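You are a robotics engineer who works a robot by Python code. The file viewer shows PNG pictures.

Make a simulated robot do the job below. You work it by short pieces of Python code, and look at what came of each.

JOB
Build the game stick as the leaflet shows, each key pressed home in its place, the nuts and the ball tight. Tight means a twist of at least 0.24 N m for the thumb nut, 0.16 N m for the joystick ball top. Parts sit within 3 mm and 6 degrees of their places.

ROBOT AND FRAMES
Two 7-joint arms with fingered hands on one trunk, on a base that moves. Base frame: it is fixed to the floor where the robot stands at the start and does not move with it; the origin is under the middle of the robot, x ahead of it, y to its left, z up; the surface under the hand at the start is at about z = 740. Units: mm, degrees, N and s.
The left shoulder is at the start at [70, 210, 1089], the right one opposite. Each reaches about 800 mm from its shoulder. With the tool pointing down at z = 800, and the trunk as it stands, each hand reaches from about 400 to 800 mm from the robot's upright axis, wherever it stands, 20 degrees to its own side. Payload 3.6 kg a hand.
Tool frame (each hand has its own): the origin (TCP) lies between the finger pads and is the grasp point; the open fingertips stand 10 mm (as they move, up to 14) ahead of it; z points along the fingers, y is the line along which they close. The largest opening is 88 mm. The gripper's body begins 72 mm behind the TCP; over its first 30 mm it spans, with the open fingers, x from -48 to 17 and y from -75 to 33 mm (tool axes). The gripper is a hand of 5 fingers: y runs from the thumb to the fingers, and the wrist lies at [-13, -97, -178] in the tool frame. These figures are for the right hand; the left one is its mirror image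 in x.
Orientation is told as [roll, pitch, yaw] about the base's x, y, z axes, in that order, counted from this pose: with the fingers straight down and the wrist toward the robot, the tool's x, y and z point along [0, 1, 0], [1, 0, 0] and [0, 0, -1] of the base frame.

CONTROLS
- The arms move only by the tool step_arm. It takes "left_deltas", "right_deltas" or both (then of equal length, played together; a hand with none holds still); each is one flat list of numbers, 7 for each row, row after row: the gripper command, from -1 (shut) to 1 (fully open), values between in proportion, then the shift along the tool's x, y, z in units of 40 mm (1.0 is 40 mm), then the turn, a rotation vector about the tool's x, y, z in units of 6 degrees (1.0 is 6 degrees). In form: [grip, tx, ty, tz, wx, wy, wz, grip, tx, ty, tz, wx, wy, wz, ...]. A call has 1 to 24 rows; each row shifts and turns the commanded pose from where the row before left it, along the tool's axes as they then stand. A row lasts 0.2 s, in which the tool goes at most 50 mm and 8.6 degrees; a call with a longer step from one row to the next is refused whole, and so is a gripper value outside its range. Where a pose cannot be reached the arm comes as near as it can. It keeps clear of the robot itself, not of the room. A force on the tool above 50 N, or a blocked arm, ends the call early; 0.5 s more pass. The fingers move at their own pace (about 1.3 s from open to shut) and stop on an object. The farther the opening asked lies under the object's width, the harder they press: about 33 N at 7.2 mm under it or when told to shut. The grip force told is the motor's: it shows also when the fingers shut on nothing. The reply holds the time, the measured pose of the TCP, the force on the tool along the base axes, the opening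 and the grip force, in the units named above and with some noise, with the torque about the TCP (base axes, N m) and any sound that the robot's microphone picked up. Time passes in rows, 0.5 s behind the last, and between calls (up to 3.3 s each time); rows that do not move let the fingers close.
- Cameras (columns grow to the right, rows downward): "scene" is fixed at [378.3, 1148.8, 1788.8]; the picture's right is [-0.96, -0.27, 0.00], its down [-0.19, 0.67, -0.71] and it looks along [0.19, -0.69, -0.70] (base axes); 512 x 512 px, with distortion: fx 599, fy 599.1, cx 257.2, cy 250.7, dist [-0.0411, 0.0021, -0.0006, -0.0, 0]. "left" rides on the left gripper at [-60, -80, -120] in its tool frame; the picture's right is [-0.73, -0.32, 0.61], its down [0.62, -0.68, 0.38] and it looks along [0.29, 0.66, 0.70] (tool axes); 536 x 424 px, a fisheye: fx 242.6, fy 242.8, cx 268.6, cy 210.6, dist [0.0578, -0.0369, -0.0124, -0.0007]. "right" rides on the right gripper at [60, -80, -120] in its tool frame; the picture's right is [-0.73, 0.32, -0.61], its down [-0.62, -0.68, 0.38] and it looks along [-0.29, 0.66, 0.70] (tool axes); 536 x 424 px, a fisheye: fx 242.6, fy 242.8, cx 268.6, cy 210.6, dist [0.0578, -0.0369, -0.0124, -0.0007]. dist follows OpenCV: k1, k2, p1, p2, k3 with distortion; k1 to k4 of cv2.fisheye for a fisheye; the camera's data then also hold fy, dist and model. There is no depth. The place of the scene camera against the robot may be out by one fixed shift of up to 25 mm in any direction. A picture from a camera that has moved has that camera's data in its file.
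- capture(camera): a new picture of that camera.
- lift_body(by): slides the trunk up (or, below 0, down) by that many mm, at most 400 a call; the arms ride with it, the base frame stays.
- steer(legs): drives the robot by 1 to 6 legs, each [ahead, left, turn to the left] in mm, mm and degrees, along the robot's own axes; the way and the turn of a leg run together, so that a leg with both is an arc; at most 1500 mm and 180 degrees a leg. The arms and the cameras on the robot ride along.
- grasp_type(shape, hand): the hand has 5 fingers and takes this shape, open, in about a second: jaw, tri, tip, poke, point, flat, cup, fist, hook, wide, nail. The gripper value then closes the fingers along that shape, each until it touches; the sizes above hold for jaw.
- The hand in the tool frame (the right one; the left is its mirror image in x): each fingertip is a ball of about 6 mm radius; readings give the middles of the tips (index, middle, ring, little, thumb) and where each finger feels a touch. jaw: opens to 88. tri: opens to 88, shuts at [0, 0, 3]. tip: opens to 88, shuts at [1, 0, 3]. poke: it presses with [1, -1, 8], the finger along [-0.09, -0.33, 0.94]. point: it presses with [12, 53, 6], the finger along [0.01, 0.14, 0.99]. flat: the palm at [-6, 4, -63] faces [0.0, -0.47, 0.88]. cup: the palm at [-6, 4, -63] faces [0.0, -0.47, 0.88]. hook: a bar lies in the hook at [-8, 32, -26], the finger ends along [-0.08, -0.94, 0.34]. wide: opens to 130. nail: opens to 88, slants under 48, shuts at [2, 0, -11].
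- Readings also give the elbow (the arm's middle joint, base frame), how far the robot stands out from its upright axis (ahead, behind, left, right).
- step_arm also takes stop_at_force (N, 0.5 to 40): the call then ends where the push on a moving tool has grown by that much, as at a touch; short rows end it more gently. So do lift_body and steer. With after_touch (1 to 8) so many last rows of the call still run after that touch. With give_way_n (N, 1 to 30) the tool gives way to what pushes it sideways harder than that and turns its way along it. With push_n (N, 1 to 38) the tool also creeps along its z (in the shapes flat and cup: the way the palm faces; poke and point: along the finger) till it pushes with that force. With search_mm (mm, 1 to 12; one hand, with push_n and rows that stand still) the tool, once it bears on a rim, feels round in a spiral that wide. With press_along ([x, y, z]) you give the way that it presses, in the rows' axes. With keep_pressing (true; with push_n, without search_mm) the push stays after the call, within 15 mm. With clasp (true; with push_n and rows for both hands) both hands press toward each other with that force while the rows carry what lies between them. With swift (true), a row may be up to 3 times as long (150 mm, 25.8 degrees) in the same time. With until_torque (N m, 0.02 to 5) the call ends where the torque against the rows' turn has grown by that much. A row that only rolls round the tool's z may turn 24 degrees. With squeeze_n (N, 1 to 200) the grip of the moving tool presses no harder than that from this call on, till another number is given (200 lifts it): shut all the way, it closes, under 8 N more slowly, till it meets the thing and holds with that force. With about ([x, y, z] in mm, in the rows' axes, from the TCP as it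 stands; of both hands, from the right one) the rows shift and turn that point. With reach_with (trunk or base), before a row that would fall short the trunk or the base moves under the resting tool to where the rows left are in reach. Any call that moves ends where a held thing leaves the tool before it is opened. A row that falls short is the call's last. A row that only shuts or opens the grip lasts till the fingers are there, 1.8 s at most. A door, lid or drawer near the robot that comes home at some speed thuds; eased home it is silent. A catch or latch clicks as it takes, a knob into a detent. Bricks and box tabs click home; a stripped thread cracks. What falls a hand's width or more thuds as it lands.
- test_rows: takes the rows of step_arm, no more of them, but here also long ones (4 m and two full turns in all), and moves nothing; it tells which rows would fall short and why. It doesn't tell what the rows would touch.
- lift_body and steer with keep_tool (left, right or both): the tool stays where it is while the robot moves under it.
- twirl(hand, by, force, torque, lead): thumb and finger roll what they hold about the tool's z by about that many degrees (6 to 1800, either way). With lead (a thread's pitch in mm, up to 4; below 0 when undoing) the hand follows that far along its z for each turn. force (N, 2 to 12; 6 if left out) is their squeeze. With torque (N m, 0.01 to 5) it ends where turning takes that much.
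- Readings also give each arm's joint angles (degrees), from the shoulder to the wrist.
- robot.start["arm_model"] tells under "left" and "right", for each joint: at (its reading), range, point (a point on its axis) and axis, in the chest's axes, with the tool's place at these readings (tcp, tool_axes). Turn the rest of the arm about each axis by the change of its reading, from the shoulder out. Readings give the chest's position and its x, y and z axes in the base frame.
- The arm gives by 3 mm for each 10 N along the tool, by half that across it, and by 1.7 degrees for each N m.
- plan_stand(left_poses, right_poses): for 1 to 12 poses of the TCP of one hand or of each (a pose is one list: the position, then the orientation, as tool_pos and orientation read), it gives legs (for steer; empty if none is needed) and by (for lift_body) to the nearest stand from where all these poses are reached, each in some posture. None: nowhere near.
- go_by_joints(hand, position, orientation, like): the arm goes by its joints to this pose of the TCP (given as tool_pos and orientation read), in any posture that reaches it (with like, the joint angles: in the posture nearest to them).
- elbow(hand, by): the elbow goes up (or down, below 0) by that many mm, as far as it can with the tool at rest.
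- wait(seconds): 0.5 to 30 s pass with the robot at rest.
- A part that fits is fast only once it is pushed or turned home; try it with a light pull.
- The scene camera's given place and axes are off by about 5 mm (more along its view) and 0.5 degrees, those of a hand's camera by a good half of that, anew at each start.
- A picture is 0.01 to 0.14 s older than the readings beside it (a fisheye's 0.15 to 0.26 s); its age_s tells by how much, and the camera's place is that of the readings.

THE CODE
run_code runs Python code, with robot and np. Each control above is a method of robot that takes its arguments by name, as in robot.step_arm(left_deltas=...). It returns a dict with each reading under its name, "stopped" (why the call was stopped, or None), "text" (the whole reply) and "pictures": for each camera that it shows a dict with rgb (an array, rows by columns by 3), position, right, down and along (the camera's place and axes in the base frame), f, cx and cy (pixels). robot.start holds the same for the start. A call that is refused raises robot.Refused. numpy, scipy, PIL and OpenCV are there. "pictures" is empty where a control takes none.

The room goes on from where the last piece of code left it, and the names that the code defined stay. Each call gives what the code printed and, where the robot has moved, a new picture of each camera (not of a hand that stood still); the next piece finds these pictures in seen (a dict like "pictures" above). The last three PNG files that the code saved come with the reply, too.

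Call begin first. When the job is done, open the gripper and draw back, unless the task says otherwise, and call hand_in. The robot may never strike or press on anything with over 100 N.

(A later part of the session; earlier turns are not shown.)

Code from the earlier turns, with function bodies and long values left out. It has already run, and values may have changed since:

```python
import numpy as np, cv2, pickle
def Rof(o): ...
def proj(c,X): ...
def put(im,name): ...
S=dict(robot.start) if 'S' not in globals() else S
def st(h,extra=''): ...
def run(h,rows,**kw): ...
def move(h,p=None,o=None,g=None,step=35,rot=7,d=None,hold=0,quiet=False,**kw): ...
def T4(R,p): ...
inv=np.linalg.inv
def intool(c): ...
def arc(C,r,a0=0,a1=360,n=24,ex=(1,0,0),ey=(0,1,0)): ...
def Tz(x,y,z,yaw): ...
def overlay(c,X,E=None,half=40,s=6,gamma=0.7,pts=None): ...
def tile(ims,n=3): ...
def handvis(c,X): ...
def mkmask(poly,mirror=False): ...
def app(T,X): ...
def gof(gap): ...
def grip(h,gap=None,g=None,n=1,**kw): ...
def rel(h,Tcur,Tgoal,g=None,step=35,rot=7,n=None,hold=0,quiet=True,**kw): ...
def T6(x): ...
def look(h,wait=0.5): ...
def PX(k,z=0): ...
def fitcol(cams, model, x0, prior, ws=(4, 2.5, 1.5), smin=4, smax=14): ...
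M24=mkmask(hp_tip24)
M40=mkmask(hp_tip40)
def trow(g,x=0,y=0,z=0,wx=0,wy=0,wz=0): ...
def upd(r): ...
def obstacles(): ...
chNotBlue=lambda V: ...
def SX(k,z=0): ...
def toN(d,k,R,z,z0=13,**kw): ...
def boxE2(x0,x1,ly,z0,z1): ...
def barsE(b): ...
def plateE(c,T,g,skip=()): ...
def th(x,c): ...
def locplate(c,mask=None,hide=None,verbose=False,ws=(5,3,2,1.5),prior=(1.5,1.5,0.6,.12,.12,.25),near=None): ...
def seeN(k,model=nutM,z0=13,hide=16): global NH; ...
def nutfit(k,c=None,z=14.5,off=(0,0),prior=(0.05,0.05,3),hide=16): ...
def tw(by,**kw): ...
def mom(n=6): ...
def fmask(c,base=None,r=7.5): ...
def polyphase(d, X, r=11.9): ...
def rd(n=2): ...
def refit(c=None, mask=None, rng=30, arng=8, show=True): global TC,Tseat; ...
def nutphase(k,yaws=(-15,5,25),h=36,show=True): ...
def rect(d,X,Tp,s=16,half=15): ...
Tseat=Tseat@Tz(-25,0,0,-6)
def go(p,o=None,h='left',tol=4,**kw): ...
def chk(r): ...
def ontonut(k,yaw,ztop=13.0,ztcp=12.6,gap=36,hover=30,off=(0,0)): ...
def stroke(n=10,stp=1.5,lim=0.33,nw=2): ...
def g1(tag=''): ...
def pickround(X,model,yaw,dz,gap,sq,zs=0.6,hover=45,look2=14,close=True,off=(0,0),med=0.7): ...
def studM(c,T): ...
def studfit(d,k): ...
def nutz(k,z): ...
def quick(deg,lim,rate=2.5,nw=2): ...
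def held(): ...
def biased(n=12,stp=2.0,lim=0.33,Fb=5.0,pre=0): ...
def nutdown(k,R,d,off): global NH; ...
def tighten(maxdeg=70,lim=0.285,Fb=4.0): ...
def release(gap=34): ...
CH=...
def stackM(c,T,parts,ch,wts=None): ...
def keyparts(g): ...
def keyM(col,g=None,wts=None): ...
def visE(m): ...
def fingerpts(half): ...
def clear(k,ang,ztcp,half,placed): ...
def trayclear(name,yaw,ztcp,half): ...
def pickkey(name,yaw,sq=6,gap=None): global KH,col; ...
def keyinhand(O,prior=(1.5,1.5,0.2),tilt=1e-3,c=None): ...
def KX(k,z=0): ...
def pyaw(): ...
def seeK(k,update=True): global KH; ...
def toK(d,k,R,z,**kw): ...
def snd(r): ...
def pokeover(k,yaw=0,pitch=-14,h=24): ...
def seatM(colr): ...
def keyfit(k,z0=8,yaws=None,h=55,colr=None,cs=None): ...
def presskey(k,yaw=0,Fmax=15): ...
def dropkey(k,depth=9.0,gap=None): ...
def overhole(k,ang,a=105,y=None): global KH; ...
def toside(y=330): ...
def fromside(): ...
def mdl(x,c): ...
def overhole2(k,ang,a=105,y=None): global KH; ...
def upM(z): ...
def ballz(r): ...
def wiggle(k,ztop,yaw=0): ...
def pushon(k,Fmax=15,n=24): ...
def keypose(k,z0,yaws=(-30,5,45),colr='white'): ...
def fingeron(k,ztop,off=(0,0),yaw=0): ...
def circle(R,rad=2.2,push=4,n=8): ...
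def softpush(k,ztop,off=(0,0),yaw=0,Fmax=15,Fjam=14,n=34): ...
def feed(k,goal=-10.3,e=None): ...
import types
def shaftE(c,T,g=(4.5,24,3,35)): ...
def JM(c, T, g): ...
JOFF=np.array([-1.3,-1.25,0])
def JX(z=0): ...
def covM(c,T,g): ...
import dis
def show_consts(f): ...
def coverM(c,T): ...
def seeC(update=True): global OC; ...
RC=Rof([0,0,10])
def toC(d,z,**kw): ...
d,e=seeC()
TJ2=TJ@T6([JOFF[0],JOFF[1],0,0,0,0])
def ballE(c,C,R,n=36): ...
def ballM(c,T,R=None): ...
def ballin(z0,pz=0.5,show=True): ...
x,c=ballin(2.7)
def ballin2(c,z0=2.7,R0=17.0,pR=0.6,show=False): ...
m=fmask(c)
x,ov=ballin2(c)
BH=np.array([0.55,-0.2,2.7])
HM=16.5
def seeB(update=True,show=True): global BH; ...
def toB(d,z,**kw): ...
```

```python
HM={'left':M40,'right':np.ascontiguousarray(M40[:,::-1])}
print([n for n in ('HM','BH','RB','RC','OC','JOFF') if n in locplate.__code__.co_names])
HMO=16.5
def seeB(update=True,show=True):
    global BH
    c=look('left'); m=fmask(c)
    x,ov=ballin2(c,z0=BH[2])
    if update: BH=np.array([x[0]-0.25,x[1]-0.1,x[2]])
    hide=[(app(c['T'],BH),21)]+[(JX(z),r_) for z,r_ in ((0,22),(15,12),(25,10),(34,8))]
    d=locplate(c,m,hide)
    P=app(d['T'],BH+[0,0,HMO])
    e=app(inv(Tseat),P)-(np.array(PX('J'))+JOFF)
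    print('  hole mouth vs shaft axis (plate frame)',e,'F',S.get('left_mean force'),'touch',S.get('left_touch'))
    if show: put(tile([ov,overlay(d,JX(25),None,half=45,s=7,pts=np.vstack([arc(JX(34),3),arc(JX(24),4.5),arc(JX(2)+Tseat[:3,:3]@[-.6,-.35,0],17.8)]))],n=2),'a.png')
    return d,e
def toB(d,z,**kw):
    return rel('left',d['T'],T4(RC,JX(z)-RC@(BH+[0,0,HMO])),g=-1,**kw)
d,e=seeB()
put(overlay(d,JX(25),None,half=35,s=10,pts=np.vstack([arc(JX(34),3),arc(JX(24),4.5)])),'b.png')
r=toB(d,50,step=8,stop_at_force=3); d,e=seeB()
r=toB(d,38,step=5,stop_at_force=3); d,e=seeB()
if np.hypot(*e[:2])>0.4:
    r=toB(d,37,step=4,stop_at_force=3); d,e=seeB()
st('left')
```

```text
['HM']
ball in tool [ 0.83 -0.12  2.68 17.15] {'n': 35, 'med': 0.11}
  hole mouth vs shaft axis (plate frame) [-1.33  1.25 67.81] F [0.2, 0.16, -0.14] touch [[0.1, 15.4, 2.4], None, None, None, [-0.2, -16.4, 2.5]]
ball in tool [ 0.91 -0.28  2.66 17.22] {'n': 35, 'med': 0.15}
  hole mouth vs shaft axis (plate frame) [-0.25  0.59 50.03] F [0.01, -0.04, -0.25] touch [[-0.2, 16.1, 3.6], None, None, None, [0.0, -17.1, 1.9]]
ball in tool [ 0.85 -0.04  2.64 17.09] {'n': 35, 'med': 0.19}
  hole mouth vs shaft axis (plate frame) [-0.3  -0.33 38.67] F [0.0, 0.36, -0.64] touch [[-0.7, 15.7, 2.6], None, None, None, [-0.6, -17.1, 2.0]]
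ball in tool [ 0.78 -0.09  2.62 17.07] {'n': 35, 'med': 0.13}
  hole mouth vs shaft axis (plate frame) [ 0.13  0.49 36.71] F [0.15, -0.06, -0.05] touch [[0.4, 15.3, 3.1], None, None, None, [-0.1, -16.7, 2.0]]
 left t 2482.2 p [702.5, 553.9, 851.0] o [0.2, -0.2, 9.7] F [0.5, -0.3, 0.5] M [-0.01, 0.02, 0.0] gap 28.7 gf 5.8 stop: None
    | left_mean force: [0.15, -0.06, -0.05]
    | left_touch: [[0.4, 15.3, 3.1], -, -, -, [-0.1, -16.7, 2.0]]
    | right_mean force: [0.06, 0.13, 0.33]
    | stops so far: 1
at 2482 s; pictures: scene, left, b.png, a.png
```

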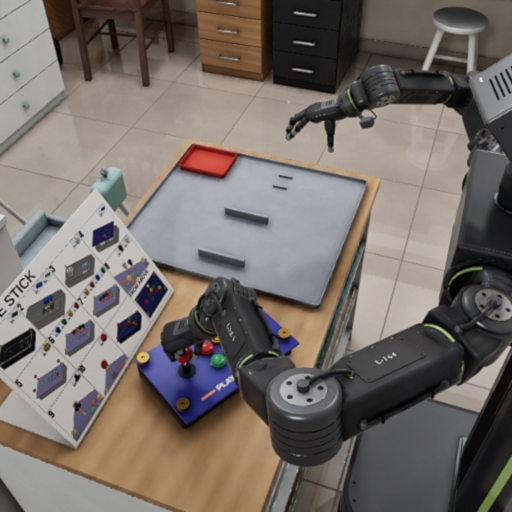

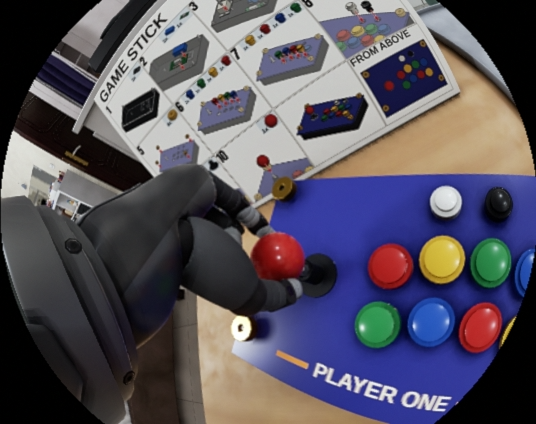

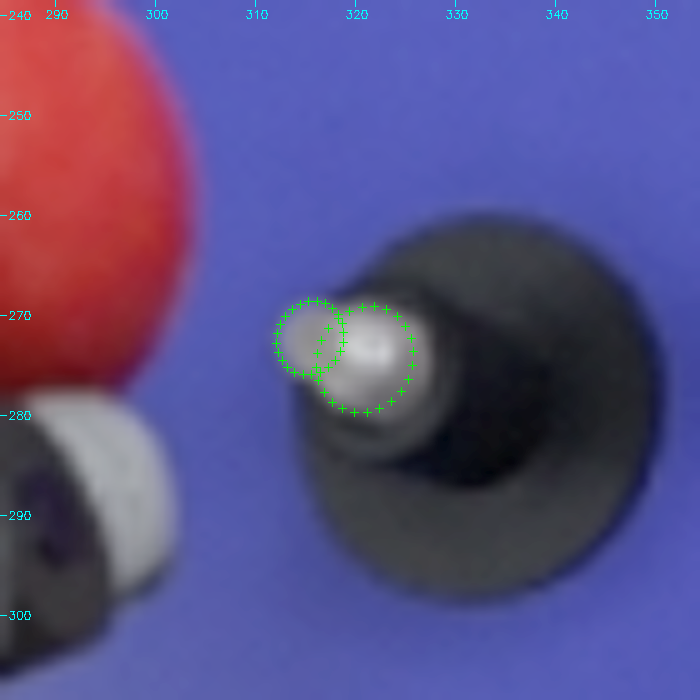

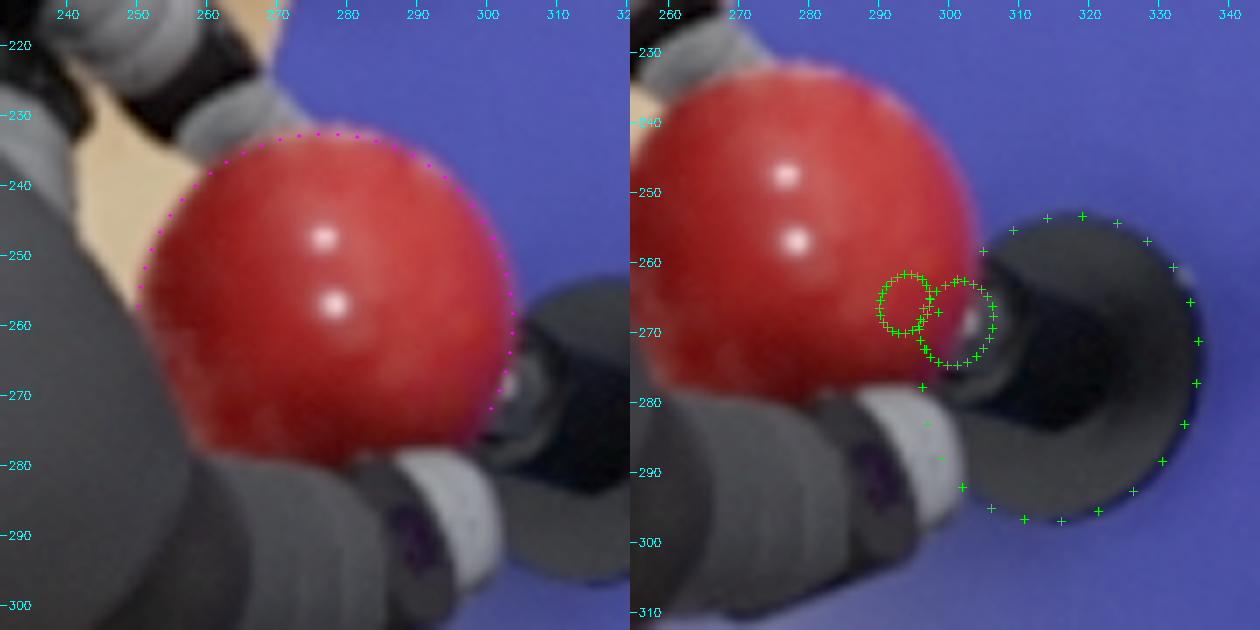

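```python
ew=Tseat[:3,:3]@np.array([-e[0],-e[1],0])*0.7; et=RC.T@ew
r=run('left',[trow(-1,x=et[0],y=et[1],z=1)]+[trow(-1,z=1)]*9,stop_at_force=2); print(r['stopped'],r['left_contact_force'],r['left_tool_pos'],snd(r))
d,e=seeB(); st('left')
```

```text
stopped in row 10 (left hand): the force on the tool changed by as much as was asked; the commanded pose now lies on the row's line, as far along as the tool got [-0.2, 0.5, 0.3] [702.5, 550.9, 843.6] []
ball in tool [ 1.1   0.54  2.59 17.14] {'n': 35, 'med': 0.18}
  hole mouth vs shaft axis (plate frame) [ 0.29  0.06 29.32] F [0.3, 0.92, 0.53] touch [[0.4, 16.4, 3.3], None, None, None, [-0.5, -17.6, 1.9]]
 left t 2485.3 p [702.5, 550.8, 843.7] o [0.2, -0.2, 9.7] F [0.5, 0.7, 0.2] M [0.01, 0.03, 0.0] gap 28.6 gf 6.0 stop: None
    | left_mean force: [0.3, 0.92, 0.53]
    | left_touch: [[0.4, 16.4, 3.3], -, -, -, [-0.5, -17.6, 1.9]]
    | right_mean force: [-0.38, -0.17, 0.48]
    | stops so far: 1
at 2485 s; pictures: scene, left, a.png
```

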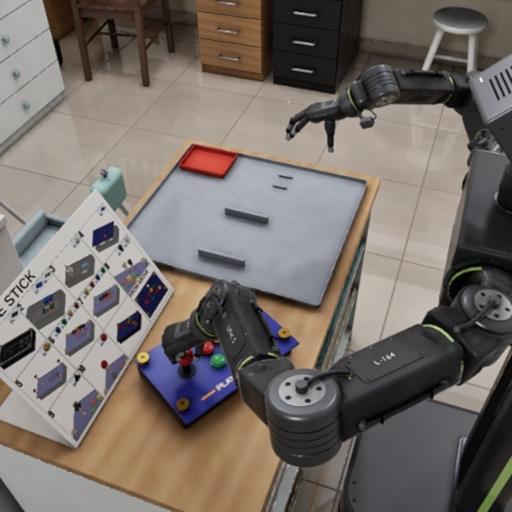

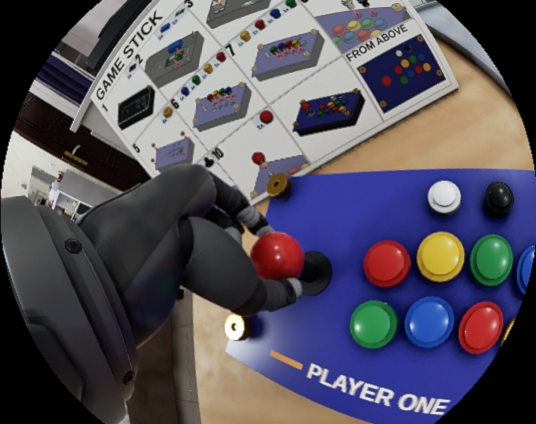

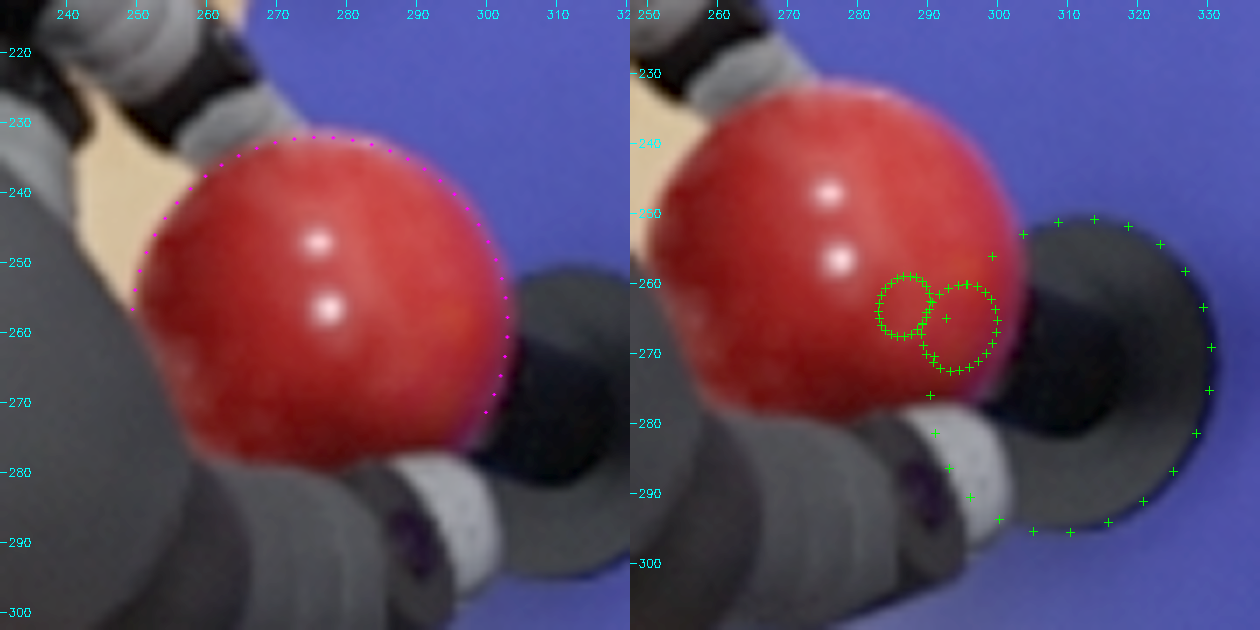

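```python
r=run('left',[trow(-1,x=0.5,y=0.6,z=0.6),trow(-1),trow(-1)]); print(r['left_mean force'],r['left_tool_pos'],snd(r))
d,e=seeB(show=False)
r=tw(180,force=6,lead=1.25)
d,e=seeB(); st('left')
```

```text
[-0.35, 0.62, 0.53] [704.1, 553.1, 843.1] []
ball in tool [ 1.31  0.24  2.55 17.33] {'n': 34, 'med': 0.19}
  hole mouth vs shaft axis (plate frame) [-0.    0.94 29.1 ] F [-0.11, 0.83, 0.83] touch [[0.0, 16.3, 3.0], None, None, None, [0.5, -16.8, 2.1]]
['t: 2501.2', 'left_tool_pos: [703.9, 554.9, 842.3]', 'left_orientation: [0.3, -0.2, 9.8]', 'left_contact_force: [-0.2, 0.1, -0.1]', 'left_moment: [0.01, 0.03, -0.05]', 'left_finger_gap: 37.4', 'left_gripper_force: 0.0', 'stops so far: 1', 'fingers rolled: 178.0', 'strokes: 7']
ball in tool [ 1.13  1.04  2.52 16.99] {'n': 35, 'med': 0.22}
  hole mouth vs shaft axis (plate frame) [ 0.37  1.64 28.34] F [-0.07, -0.06, -0.05] touch None
 left t 2501.7 p [703.9, 554.8, 842.2] o [0.4, -0.2, 9.8] F [0.5, -0.2, 0.6] M [0.04, 0.01, -0.03] gap 38.7 gf 0.1 stop: None
    | left_mean force: [-0.07, -0.06, -0.05]
    | right_mean force: [0.02, -0.09, -0.37]
    | stops so far: 1
at 2502 s; pictures: scene, left, a.png
```

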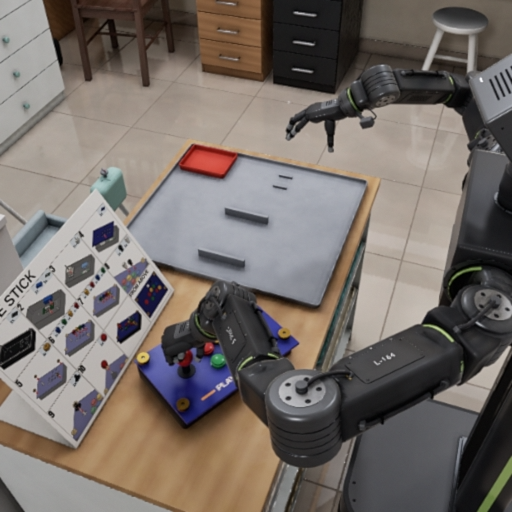

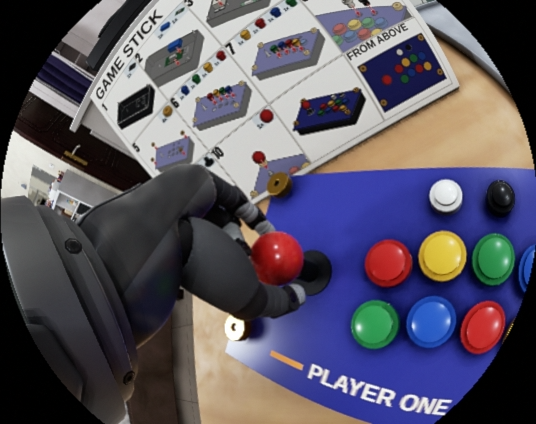

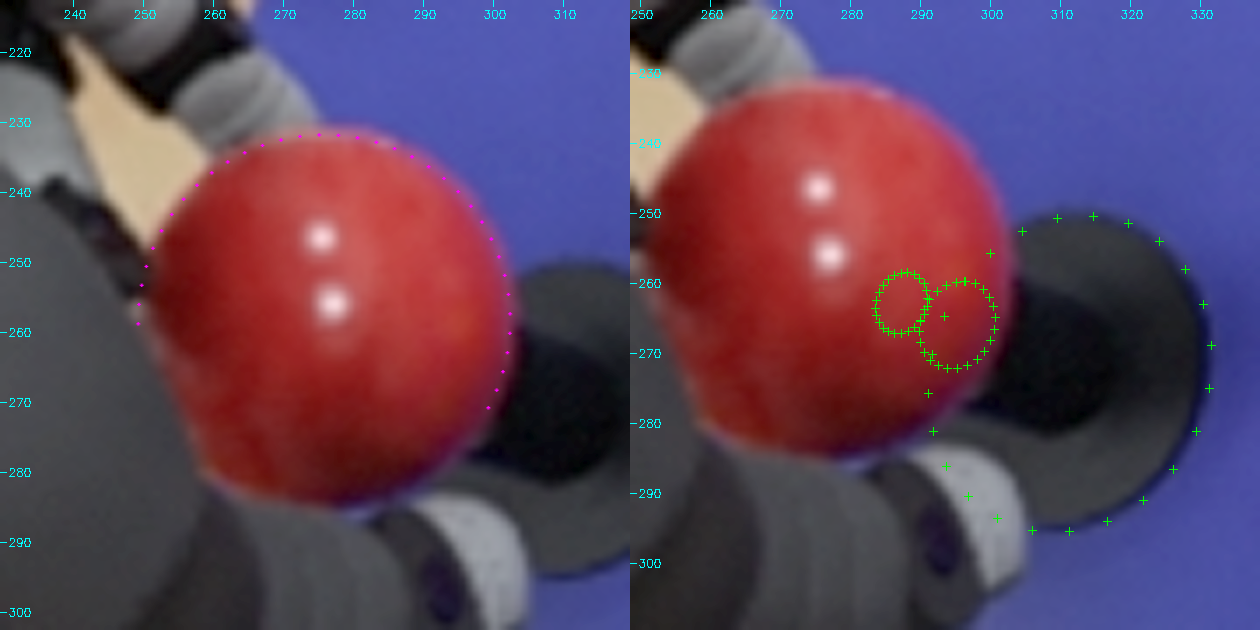

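```python
def ballpose(z0=46,poses=None,lift=True):
    if lift:
        grip('left',50); move('left',d=[0,0,40],step=10,quiet=True)
    cs=[]
    for p,o in poses or [(JX(88)+[0,15,0],[0,0,-25]),(JX(88)+[-10,10,0],[0,0,45]),(JX(75)+[-15,45,0],[0,-35,20])]:
        go(p,o,g=gof(70),hold=1); c=look('left')
        cs.append(locplate(c,fmask(c),[(JX(z),r_) for z,r_ in ((0,22),(15,12),(25,10),(z0,21))]))
    fm=lambda x,c: ballM(c,TJ2@T6([x[0],x[1],x[2],0,0,0]),x[3])
    x,info=fitcol(cs,fm,[0,0,z0,17],[2,2,3,0.5],ws=(4,2.5,1.5)); print('ball vs shaft axis',x,info)
    f2=lambda y,c: [m for m in coverM(c,TJ2@T6([y[0],y[1],y[2],0,0,0]))][:1]
    for d in cs:
        mm_=d['mask'].copy() if 'mask' in d else fmask(d)
        cv2.fillPoly(mm_,[np.round(proj(d,ballE(d,app(TJ2,np.array(x[:3])),19.5)[:,0])).astype(np.int32)],1); d['mask0']=d.get('mask'); d['mask']=mm_
    y,inf2=fitcol(cs,f2,[0,0,0],[1,1,0.2],ws=(3,2,1.5)); print('cover vs shaft axis',y,inf2)
    put(tile([overlay(d,JX(30),np.concatenate([visE(fm(x,d)),visE(f2(y,d))]),half=50,s=5) for d in cs],n=3),'a.png')
    return x,y,cs
xb,yc,cs=ballpose()
```

```text
ball vs shaft axis [-0.31  0.45 46.22 16.82] {'n': 108, 'med': 0.25}
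cover vs shaft axis [-0.35  0.55  0.03] {'n': 66, 'med': 0.19}
at 2512 s; pictures: scene, left, a.png
```

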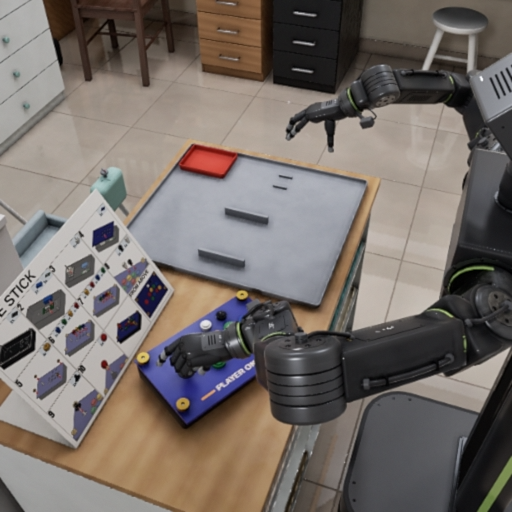

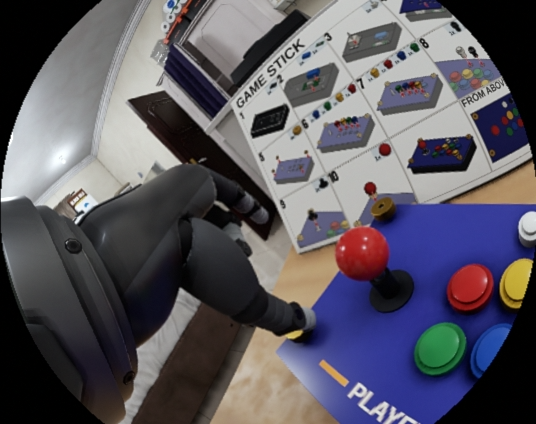

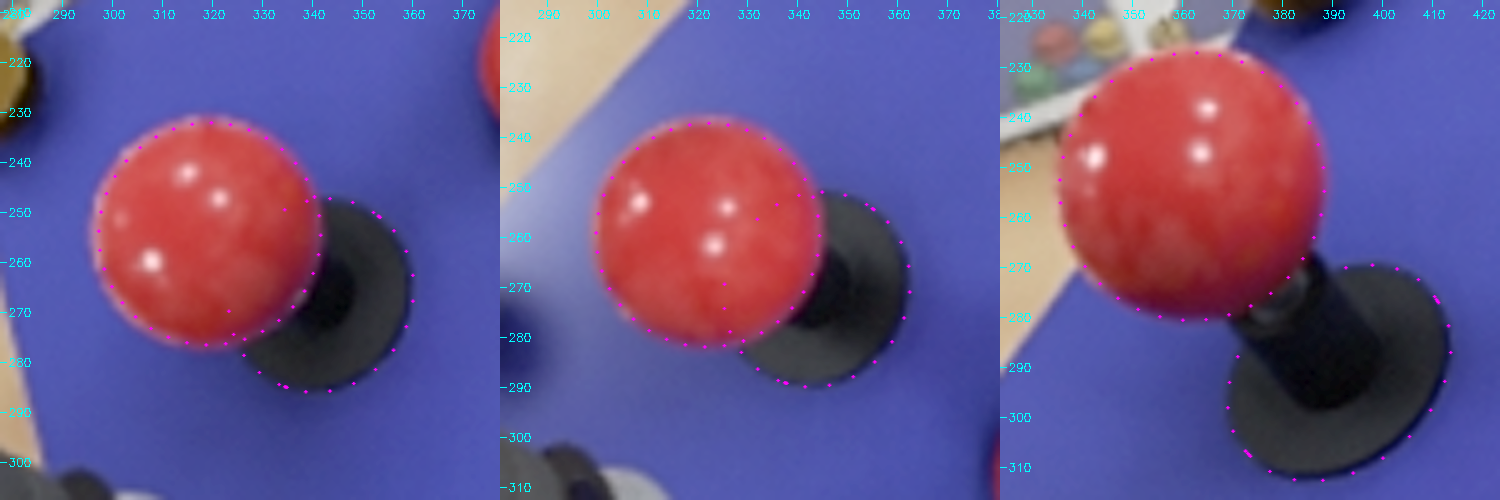

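```python
def ontoball(xb,yaw=10,gap=46,dz=2.7):
    R=Rof([0,0,yaw]); C=app(TJ2,np.array(xb[:3]))
    go(C+[0,0,38],[0,0,yaw],g=gof(gap),hold=1)
    hide=[(JX(z),r_) for z,r_ in ((0,22),(15,12),(25,10),(xb[2],21))]
    c=look('left'); d=locplate(c,fmask(c),hide)
    chk(rel('left',d['T'],T4(R,C+[0,0,dz]),g=gof(gap),step=8,stop_at_force=3))
    for i in range(3):
        c=look('left'); d=locplate(c,fmask(c),hide)
        e=app(inv(d['T']),C)
        ct=intool(c); ct['mask']=fmask(c,M24)
        x,info=fitcol([ct],lambda x,c: ballM(c,Tz(x[0],x[1],x[2],0),16.9),list(e),[1.5,1.5,0.2],ws=(3,2,1.5))
        print('ball in tool: by plate',e,'direct',x,info)
        ee=0.5*(e+x)-[0,0,dz]
        if np.abs(ee).max()<0.5: break
        run('left',[trow(gof(gap),x=ee[0],y=ee[1],z=ee[2]),trow(gof(gap))])
    return d
ontoball(xb)
r=tw(720,force=7,lead=1.25)
print(snd(r)); st('left')
xb,yc,cs=ballpose(44)
```

```text
ball in tool: by plate [-0.39 -0.19  0.94] direct [-0.43 -0.46  0.94] {'n': 11, 'med': 0.26}
ball in tool: by plate [ 0.4  -0.04  3.84] direct [0.33 0.24 3.84] {'n': 12, 'med': 0.26}
ball in tool: by plate [0.19 0.41 3.63] direct [0.01 0.62 3.64] {'n': 12, 'med': 0.24}
['t: 2567.3', 'left_tool_pos: [703.0, 554.5, 839.5]', 'left_orientation: [0.1, -0.2, 9.8]', 'left_contact_force: [0.0, -0.4, 0.5]', 'left_mean force: [0.43, 0.08, -0.11]', 'left_moment: [0.01, -0.02, 0.0]', 'left_finger_gap: 37.5', 'left_gripper_force: 0.0', 'stops so far: 1', 'fingers rolled: 720.0', 'strokes: 23']
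[]
 left t 2567.3 p [703.0, 554.5, 839.5] o [0.1, -0.2, 9.8] F [0.0, -0.4, 0.5] M [0.01, -0.02, 0.0] gap 37.5 gf 0.0 stop: None
    | left_mean force: [0.43, 0.08, -0.11]
    | right_mean force: [0.08, 0.23, 0.13]
    | stops so far: 1
    | fingers rolled: 720.0
    | strokes: 23
Traceback (most recent call last):
  File "code247", line 20, in <module>
    xb,yc,cs=ballpose(44)
             ~~~~~~~~^^^^
  File "code246", line 6, in ballpose
    go(p,o,g=gof(70),hold=1); c=look('left')
    ~~^^^^^^^^^^^^^^^^^^^^^^
Exception: did not arrive: 6.5 mm, None
at 2577 s; pictures: scene
```

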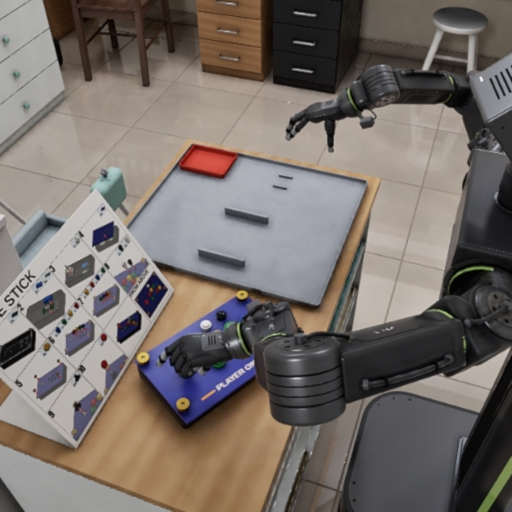

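```python
st('left')
def ballpose(z0=46,poses=None,lift=True):
    if lift:
        grip('left',50); move('left',d=[0,0,40],step=10,quiet=True)
    cs=[]
    for p,o in poses or [(JX(88)+[0,15,0],[0,0,-25]),(JX(88)+[-10,10,0],[0,0,45]),(JX(78)+[-15,45,0],[0,-35,20])]:
        if p is not None: go(p,o,g=gof(70),hold=1,tol=12)
        c=look('left')
        cs.append(locplate(c,fmask(c),[(JX(z),r_) for z,r_ in ((0,22),(15,12),(25,10),(z0,21))]))
    fm=lambda x,c: ballM(c,TJ2@T6([x[0],x[1],x[2],0,0,0]),x[3])
    x,info=fitcol(cs,fm,[0,0,z0,16.85],[2,2,3,0.2],ws=(4,2.5,1.5)); print('ball vs shaft axis',x,info)
    f2=lambda y,c: [m for m in coverM(c,TJ2@T6([y[0],y[1],y[2],0,0,0]))][:1]
    for d in cs:
        mm_=d['mask'].copy() if 'mask' in d else fmask(d)
        cv2.fillPoly(mm_,[np.round(proj(d,ballE(d,app(TJ2,np.array(x[:3])),19.5)[:,0])).astype(np.int32)],1); d['mask0']=d.get('mask'); d['mask']=mm_
    y,inf2=fitcol(cs,f2,[0,0,0],[1,1,0.2],ws=(3,2,1.5)); print('cover vs shaft axis',y,inf2)
    put(tile([overlay(d,JX(30),np.concatenate([visE(fm(x,d)),visE(f2(y,d))]),half=50,s=5) for d in cs],n=3),'a.png')
    return x,y,cs
xb,yc,cs=ballpose(44,poses=[(None,None),(JX(88)+[-10,10,0],[0,0,45]),(JX(88)+[0,15,0],[0,0,-25])],lift=False)
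```

```text
left t 2576.6 p [690.8, 593.7, 872.5] o [-1.5, -29.8, 23.8] F [-0.3, -0.3, 0.0] M [0.01, -0.02, 0.03] gap 69.1 gf 0.0 stop: None
    | left hand out of reach, approached as far as the arm can: row 7 (row 7: joint 3, 6 at its end (1 is at the shoulder); short by 5.0 mm and 6.0 degrees)
    | left joints allow a turn about the tool's z of: [70.0, 0.0]
    | stops so far: 1
ball vs shaft axis [-0.33  0.19 43.92 16.8 ] {'n': 106, 'med': 0.23}
cover vs shaft axis [-0.38  0.4   0.11] {'n': 66, 'med': 0.08}
at 2583 s; pictures: scene, left, a.png
```

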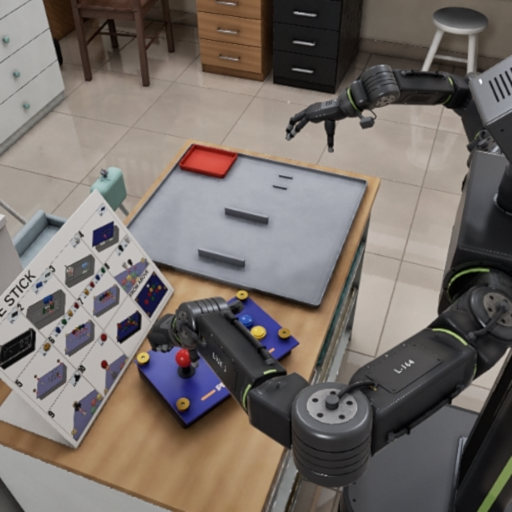

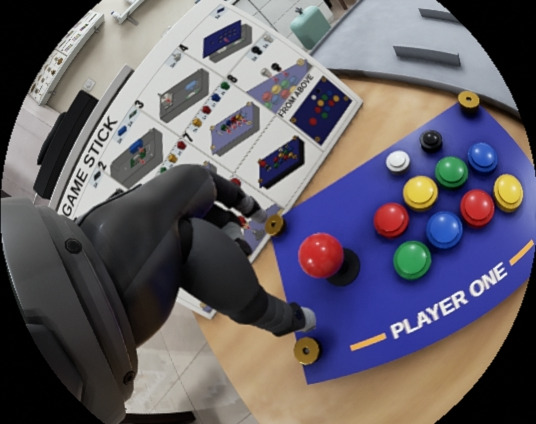

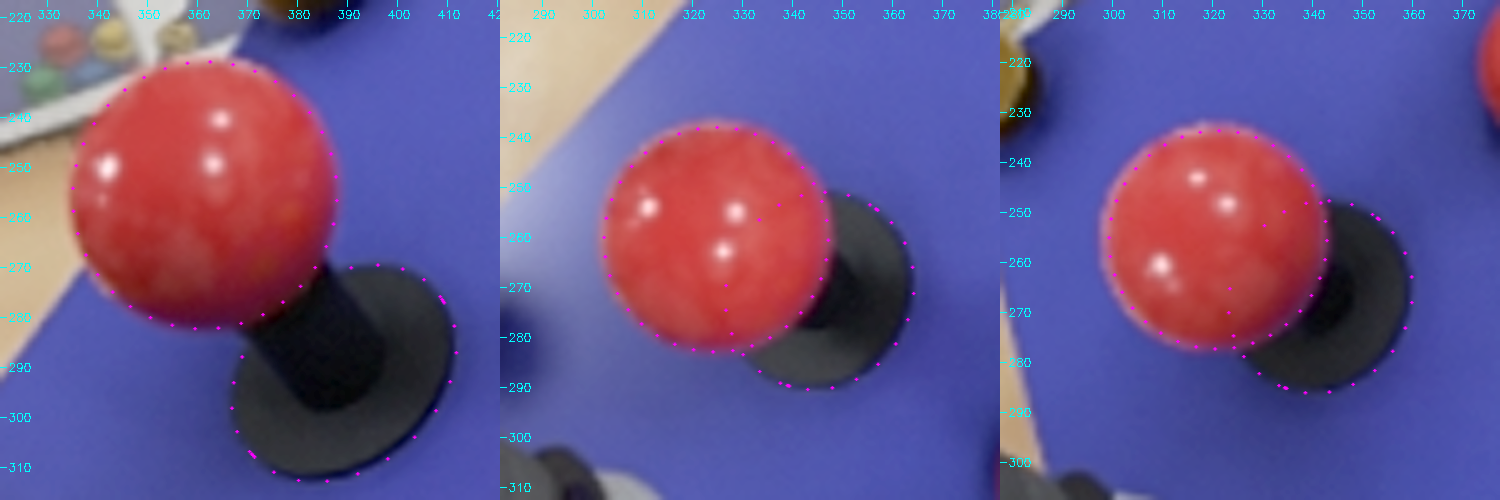

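```python
ontoball(xb,yaw=15)
st('left'); print(S['left_joint angles'])
r=tw(720,force=7,lead=1.25,torque=0.08)
print(snd(r)); st('left')
```

```text
ball in tool: by plate [-0.83  0.2   2.54] direct [-0.83  0.7   2.54] {'n': 12, 'med': 0.15}
ball in tool: by plate [ 0.26 -0.26  2.26] direct [ 0.11 -0.15  2.26] {'n': 11, 'med': 0.17}
 left t 2588.8 p [702.9, 553.8, 841.3] o [0.1, -0.3, 15.1] F [-0.4, -0.6, -0.1] M [0.0, 0.01, -0.01] gap 45.7 gf 0.1 stop: None
    | left_mean force: [0.09, -0.34, 0.06]
    | right_mean force: [-0.03, 0.32, 0.2]
    | stops so far: 1
[104.9, 52.2, -122.1, 109.9, 51.0, -63.3, 91.8]
['t: 2615.4', 'left_tool_pos: [702.7, 551.9, 840.2]', 'left_orientation: [0.1, -0.3, 15.1]', 'left_contact_force: [0.2, -0.1, 0.8]', 'left_mean force: [0.61, -0.17, -0.03]', 'left_moment: [0.01, 0.02, -0.02]', 'left_finger_gap: 27.1', 'left_gripper_force: 0.0', 'stops so far: 1', 'fingers rolled: 422.0', 'strokes: 12', 'stopped: the twist at the wrist rose to the torque asked for']
[]
 left t 2615.4 p [702.7, 551.9, 840.2] o [0.1, -0.3, 15.1] F [0.2, -0.1, 0.8] M [0.01, 0.02, -0.02] gap 27.1 gf 0.0 stop: the twist at the wrist rose to the torque asked for
    | left_mean force: [0.61, -0.17, -0.03]
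    | right_mean force: [0.06, 0.01, 0.18]
    | stops so far: 1
    | fingers rolled: 422.0
    | strokes: 12
    | stopped: the twist at the wrist rose to the torque asked for
at 2616 s; pictures: scene, left
```

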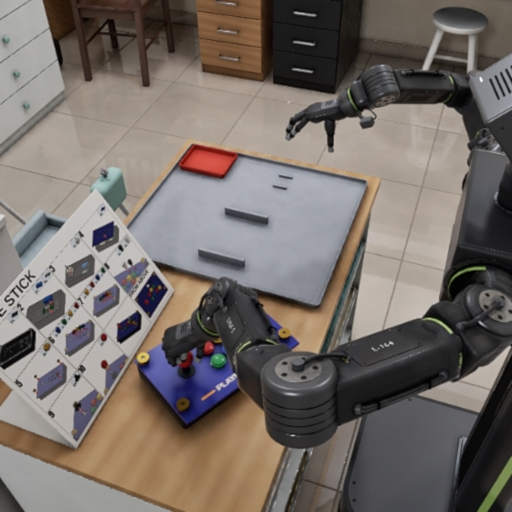

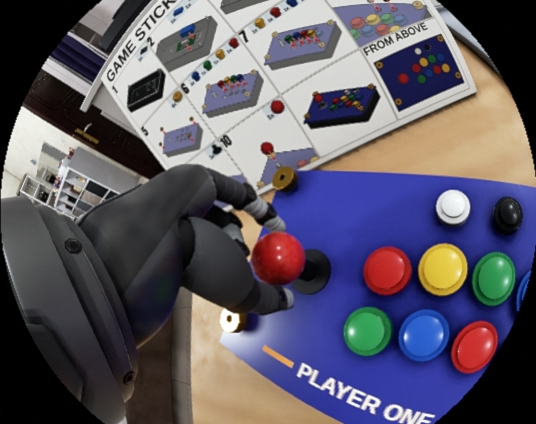

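```python
print(S['left_fingertips'],S.get('left_touch'))
grip('left',50); print(S['left_fingertips'],S.get('left_touch'),S['left_contact_force'])
move('left',d=[0,0,40],step=8,quiet=True,stop_at_force=4)
PV=[(JX(88)+[0,15,0],[0,0,-25]),(JX(88)+[-10,10,0],[0,0,45]),(JX(78)+[-15,45,0],[0,-28,28])]
xb,yc,cs=ballpose(42,poses=PV,lift=False)
print(S['left_joint angles'])
```

```text
[[-8.5, 22.8, 4.7], [7.2, -3.2, -43.6], [20.6, -6.1, -47.8], [29.9, -6.4, -53.6], [7.5, -23.7, 3.2]] None
[[-0.2, 30.9, 2.4], [7.8, -3.2, -39.5], [20.8, -5.2, -45.8], [31.0, -6.6, -51.3], [0.0, -31.2, 2.0]] None [0.0, 0.4, -0.6]
ball vs shaft axis [-0.15  0.29 42.42 16.82] {'n': 108, 'med': 0.27}
cover vs shaft axis [-0.18  0.17 -0.02] {'n': 64, 'med': 0.17}
[119.9, 43.9, -146.7, 123.2, 29.6, -81.0, 131.3]
at 2626 s; pictures: scene, left, a.png
```

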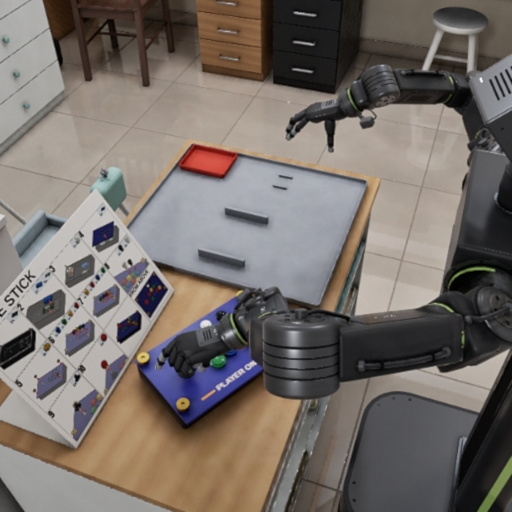

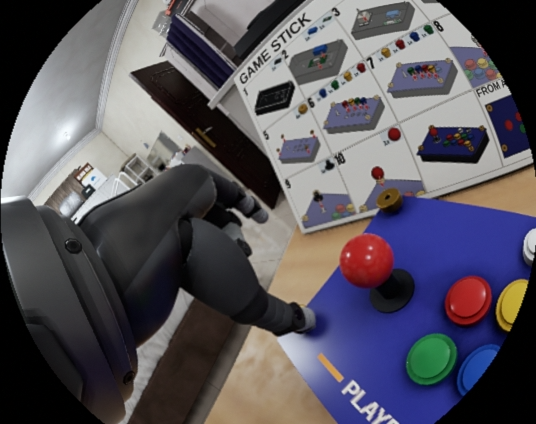

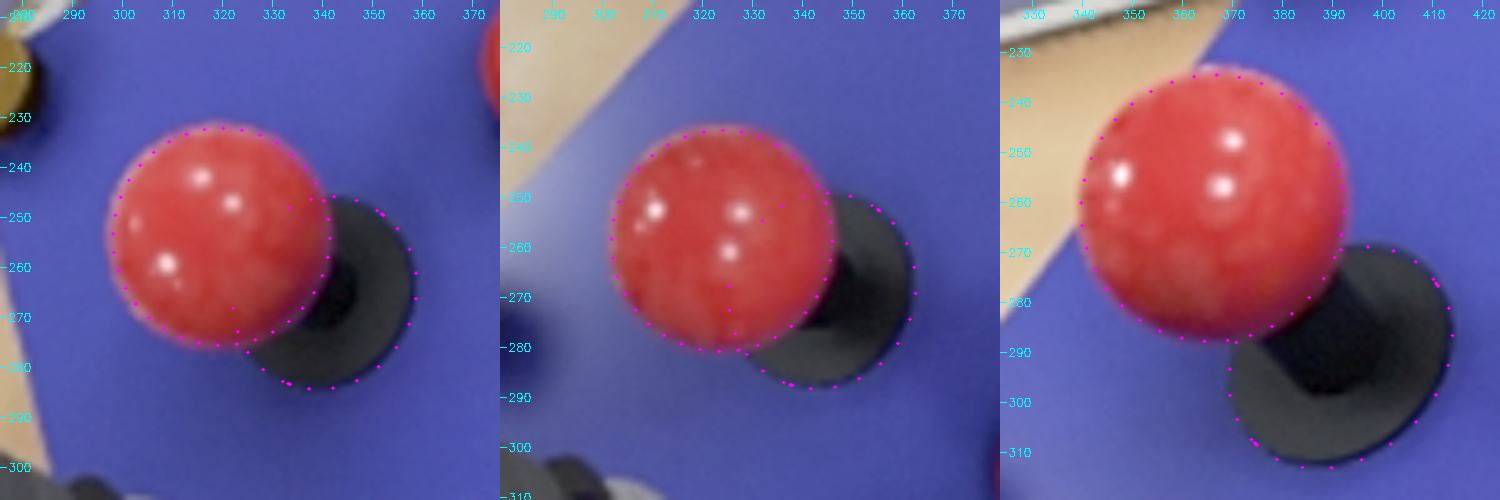

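```python
go(JX(88),[0,0,10],g=gof(46))
ontoball(xb,yaw=30,dz=2.9)
def momN(n):
    M=[];F=[]
    for i in range(n):
        r=robot.wait(seconds=0.5); upd(r); M.append(r['left_moment']); F.append(r.get('left_mean force',r['left_contact_force']))
    return np.mean(M,0),np.mean(F,0),np.std(np.array(M)[:,2])
M0,F0,sd=momN(14); print('zero',np.round(M0,3).tolist(),F0,sd)
grip('left',g=-1,squeeze_n=8); grip('left',g=-1,squeeze_n=16)
st('left'); print(S['left_fingertips'],S['left_joint angles'])
M1,F1,sd=momN(4); print(np.round(M1,3).tolist(),F1)
```

```text
ball in tool: by plate [-0.37  0.65  3.3 ] direct [-0.53  0.79  3.3 ] {'n': 12, 'med': 0.17}
ball in tool: by plate [ 0.27 -0.32  2.22] direct [ 0.03 -0.48  2.23] {'n': 11, 'med': 0.11}
ball in tool: by plate [-0.12 -0.2   2.61] direct [-0.34 -0.02  2.61] {'n': 12, 'med': 0.15}
zero [0.003, 0.008, 0.009] [-0.01 -0.03  0.  ] 0.019948914348241347
 left t 2643.7 p [700.9, 553.2, 838.6] o [0.2, -0.1, 30.5] F [0.4, 1.5, 0.5] M [0.01, 0.01, 0.05] gap 27.5 gf 15.6 stop: None
    | left_mean force: [-0.08, 0.35, -0.13]
    | left_touch: [[-1.2, 16.8, 3.5], -, -, -, [-0.6, -18.0, 1.4]]
    | right_mean force: [0.4, -0.17, 0.24]
    | left joints allow a turn about the tool's z of: [60.0, -60.0]
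    | stops so far: 1
[[-1.9, 18.9, 3.2], [7.7, -2.5, -49.6], [20.8, -5.1, -54.2], [31.4, -4.8, -58.1], [-1.1, -19.9, 2.9]] [107.2, 46.0, -125.7, 107.7, 55.3, -71.1, 107.1]
[0.025, 0.02, 0.028] [-0.3   1.02  0.16]
at 2646 s; pictures: scene, left
```

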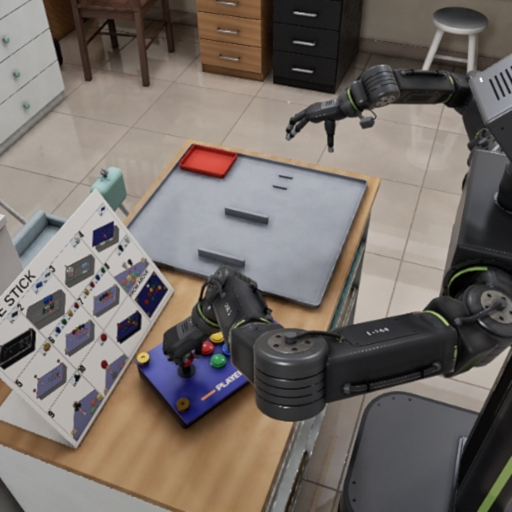

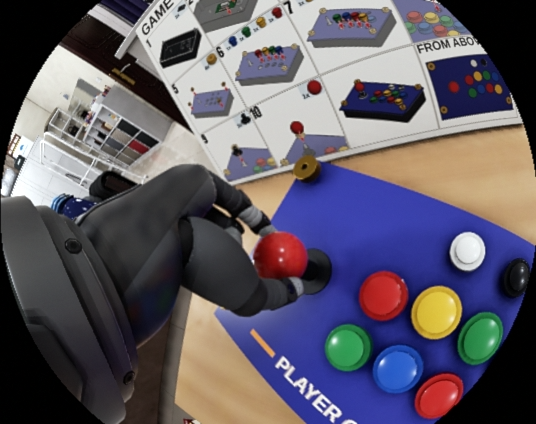

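```python
print(trow(-1,wz=3))
def ballturn(maxdeg,lim,ns=3):
    tot=0; mz=0
    while tot<maxdeg:
        stp=4 if mz<0.08 else (3 if mz<0.14 else 2)
        R=Rof(S['left_orientation']); Ft=R.T@np.array(S.get('left_mean force',[0,0,0]))
        dx,dy=np.clip(0.15*Ft[:2],-0.5,0.5)
        r=run('left',[trow(-1,x=float(dx),y=float(dy),wz=stp),trow(-1)]); tot+=stp
        M,F,_=momN(ns); mz=M[2]-0.004
        tp=np.array(S['left_fingertips'])
        print('turn %.0f yaw %.1f Mz %.3f'%(tot,S['left_orientation'][2],mz),'F',np.round(F,1),'idx',tp[0],'th',tp[4],'gap',S['left_finger_gap'],'touch',S.get('left_touch') and [S['left_touch'][0],S['left_touch'][4]],r['stopped'] or '',snd(r))
        if r['stopped'] or abs(tp[0,0])>7 or abs(tp[4,0])>7 or tp[0,1]-tp[4,1]<34 or np.abs(F).max()>7: print('guard'); break
        if mz>lim: break
    return mz
mz=ballturn(24,0.12)
```

```text
[-1, 0.0, 0.0, 0.0, 0.0, 0.0, 0.5]
turn 4 yaw 26.5 Mz 0.083 F [-0.3  0.5 -0. ] idx [-1.6 19.4  3.9] th [ -3.3 -21.    1.5] gap 26.4 touch [[-1.7, 17.1, 2.9], [-2.6, -16.6, 1.9]]  []
turn 7 yaw 23.8 Mz 0.176 F [-0.3  1.  -0.1] idx [-3.5 19.6  3.6] th [ -2.3 -20.7   1.6] gap 27.2 touch [[-4.1, 15.4, 3.5], [-1.3, -17.5, 1.9]]  []
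at 2650 s; pictures: scene, left
```

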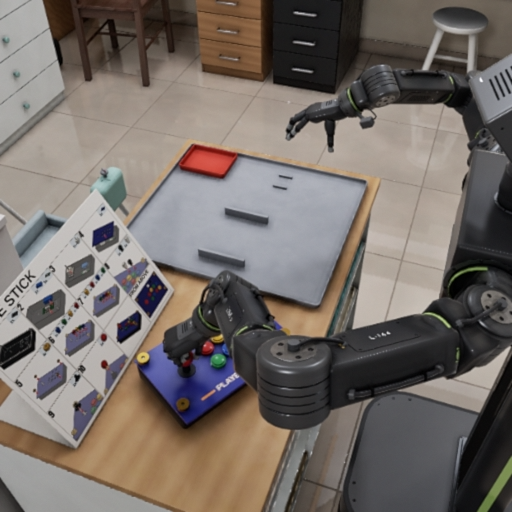

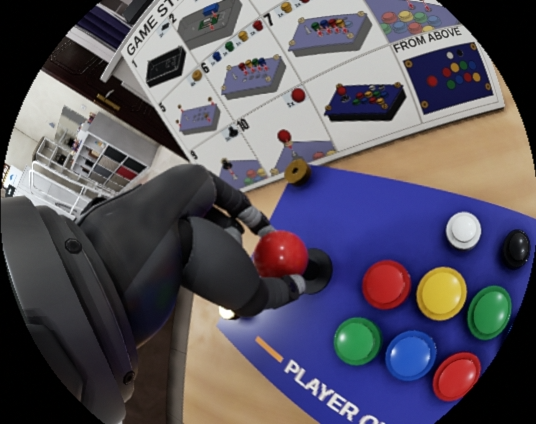

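```python
M,F,sd=momN(6); print('hold',round(M[2]-0.004,3),F)
def ballturn(maxdeg,lim,ns=5,stp=1.5):
    tot=0; mz=0
    while tot<maxdeg:
        R=Rof(S['left_orientation']); Ft=R.T@np.array(S.get('left_mean force',[0,0,0]))
        dx,dy=np.clip(0.15*Ft[:2],-0.5,0.5)
        r=run('left',[trow(-1,x=float(dx),y=float(dy),wz=stp),trow(-1)]); tot+=stp
        M,F,_=momN(ns); mz=M[2]-0.004
        tp=np.array(S['left_fingertips'])
        print('turn %.1f yaw %.1f Mz %.3f'%(tot,S['left_orientation'][2],mz),'F',np.round(F,1),'idx',tp[0],'th',tp[4],'gap',S['left_finger_gap'],'touch',S.get('left_touch') and [S['left_touch'][0],S['left_touch'][4]],r['stopped'] or '',snd(r))
        if r['stopped'] or abs(tp[0,0])>7.5 or abs(tp[4,0])>7.5 or tp[0,1]-tp[4,1]<34 or np.abs(F).max()>7: print('guard'); break
        if mz>lim: break
    return mz
mz=ballturn(12,0.21)
M,F,sd=momN(10); print('hold',round(M[2]-0.004,3),F,sd)
```

```text
hold 0.163 [-0.32  1.14 -0.14]
turn 1.5 yaw 21.9 Mz 0.126 F [-0.7  1.2  0.2] idx [-2.8 19.2  3.5] th [ -3.3 -21.7   3.3] gap 26.6 touch [[-2.8, 16.3, 3.1], [-2.6, -17.2, 2.6]]  []
turn 3.0 yaw 20.6 Mz 0.168 F [-0.5  1.3  1. ] idx [-1.3 19.3  2.7] th [ -2.5 -21.6   2.8] gap 26.6 touch [[-3.1, 15.8, 3.3], [-3.3, -18.0, 2.9]]  []
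turn 4.5 yaw 19.0 Mz 0.226 F [ 0.2 -0.3  0.1] idx [-1.3 19.3  2.7] th [ -2.3 -21.4   3.7] gap 26.5 touch [[-1.9, 16.0, 3.1], [-2.1, -17.0, 1.8]]  []
hold 0.243 [0.05 0.19 0.15] 0.015524174696260027
at 2668 s; pictures: scene, left
```

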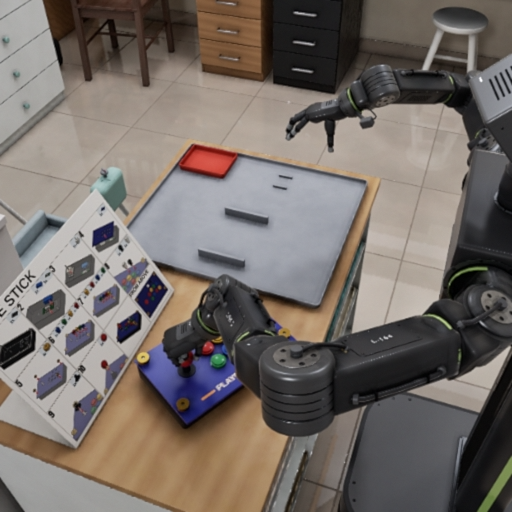

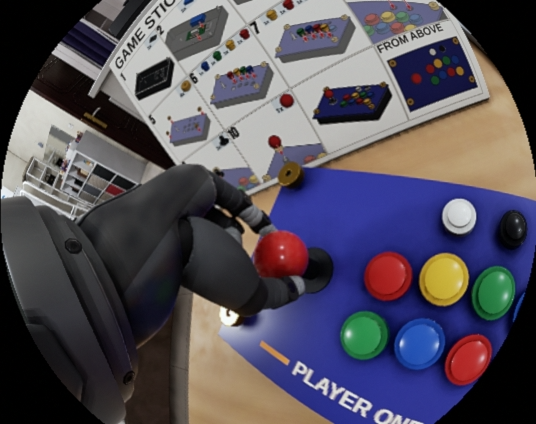

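```python
r=run('left',[trow(-1,wz=-2.0),trow(-1)]); M,F,_=momN(3); print(M,F,snd(r))
grip('left',50); print(S['left_fingertips'],S.get('left_touch'),S['left_contact_force'],S.get('heard'))
tp=np.array(S['left_fingertips'])
assert tp[0,1]>25 and tp[4,1]<-25
chk(move('left',d=[0,0,45],step=8,quiet=True,stop_at_force=4))
Told=Tseat.copy()
xb,yc,cs=ballpose(42,poses=PV,lift=False)
print('ball vs plate hole',np.array(xb[:2])+JOFF[:2],'cover vs plate hole',np.array(yc[:2])+JOFF[:2])
```

```text
[ 0.   -0.02  0.16] [ 0.5   0.05 -0.09] []
[[0.0, 31.2, 3.6], [7.9, -2.5, -39.5], [21.1, -6.3, -46.8], [29.9, -6.9, -51.8], [0.5, -32.0, 1.8]] None [-0.2, -0.2, 0.3] snap
ball vs shaft axis [ 0.06  0.79 41.62 16.78] {'n': 108, 'med': 0.23}
cover vs shaft axis [-0.38  0.36  0.02] {'n': 64, 'med': 0.11}
ball vs plate hole [-1.24 -0.46] cover vs plate hole [-1.68 -0.89]
at 2683 s; pictures: scene, left, a.png
```

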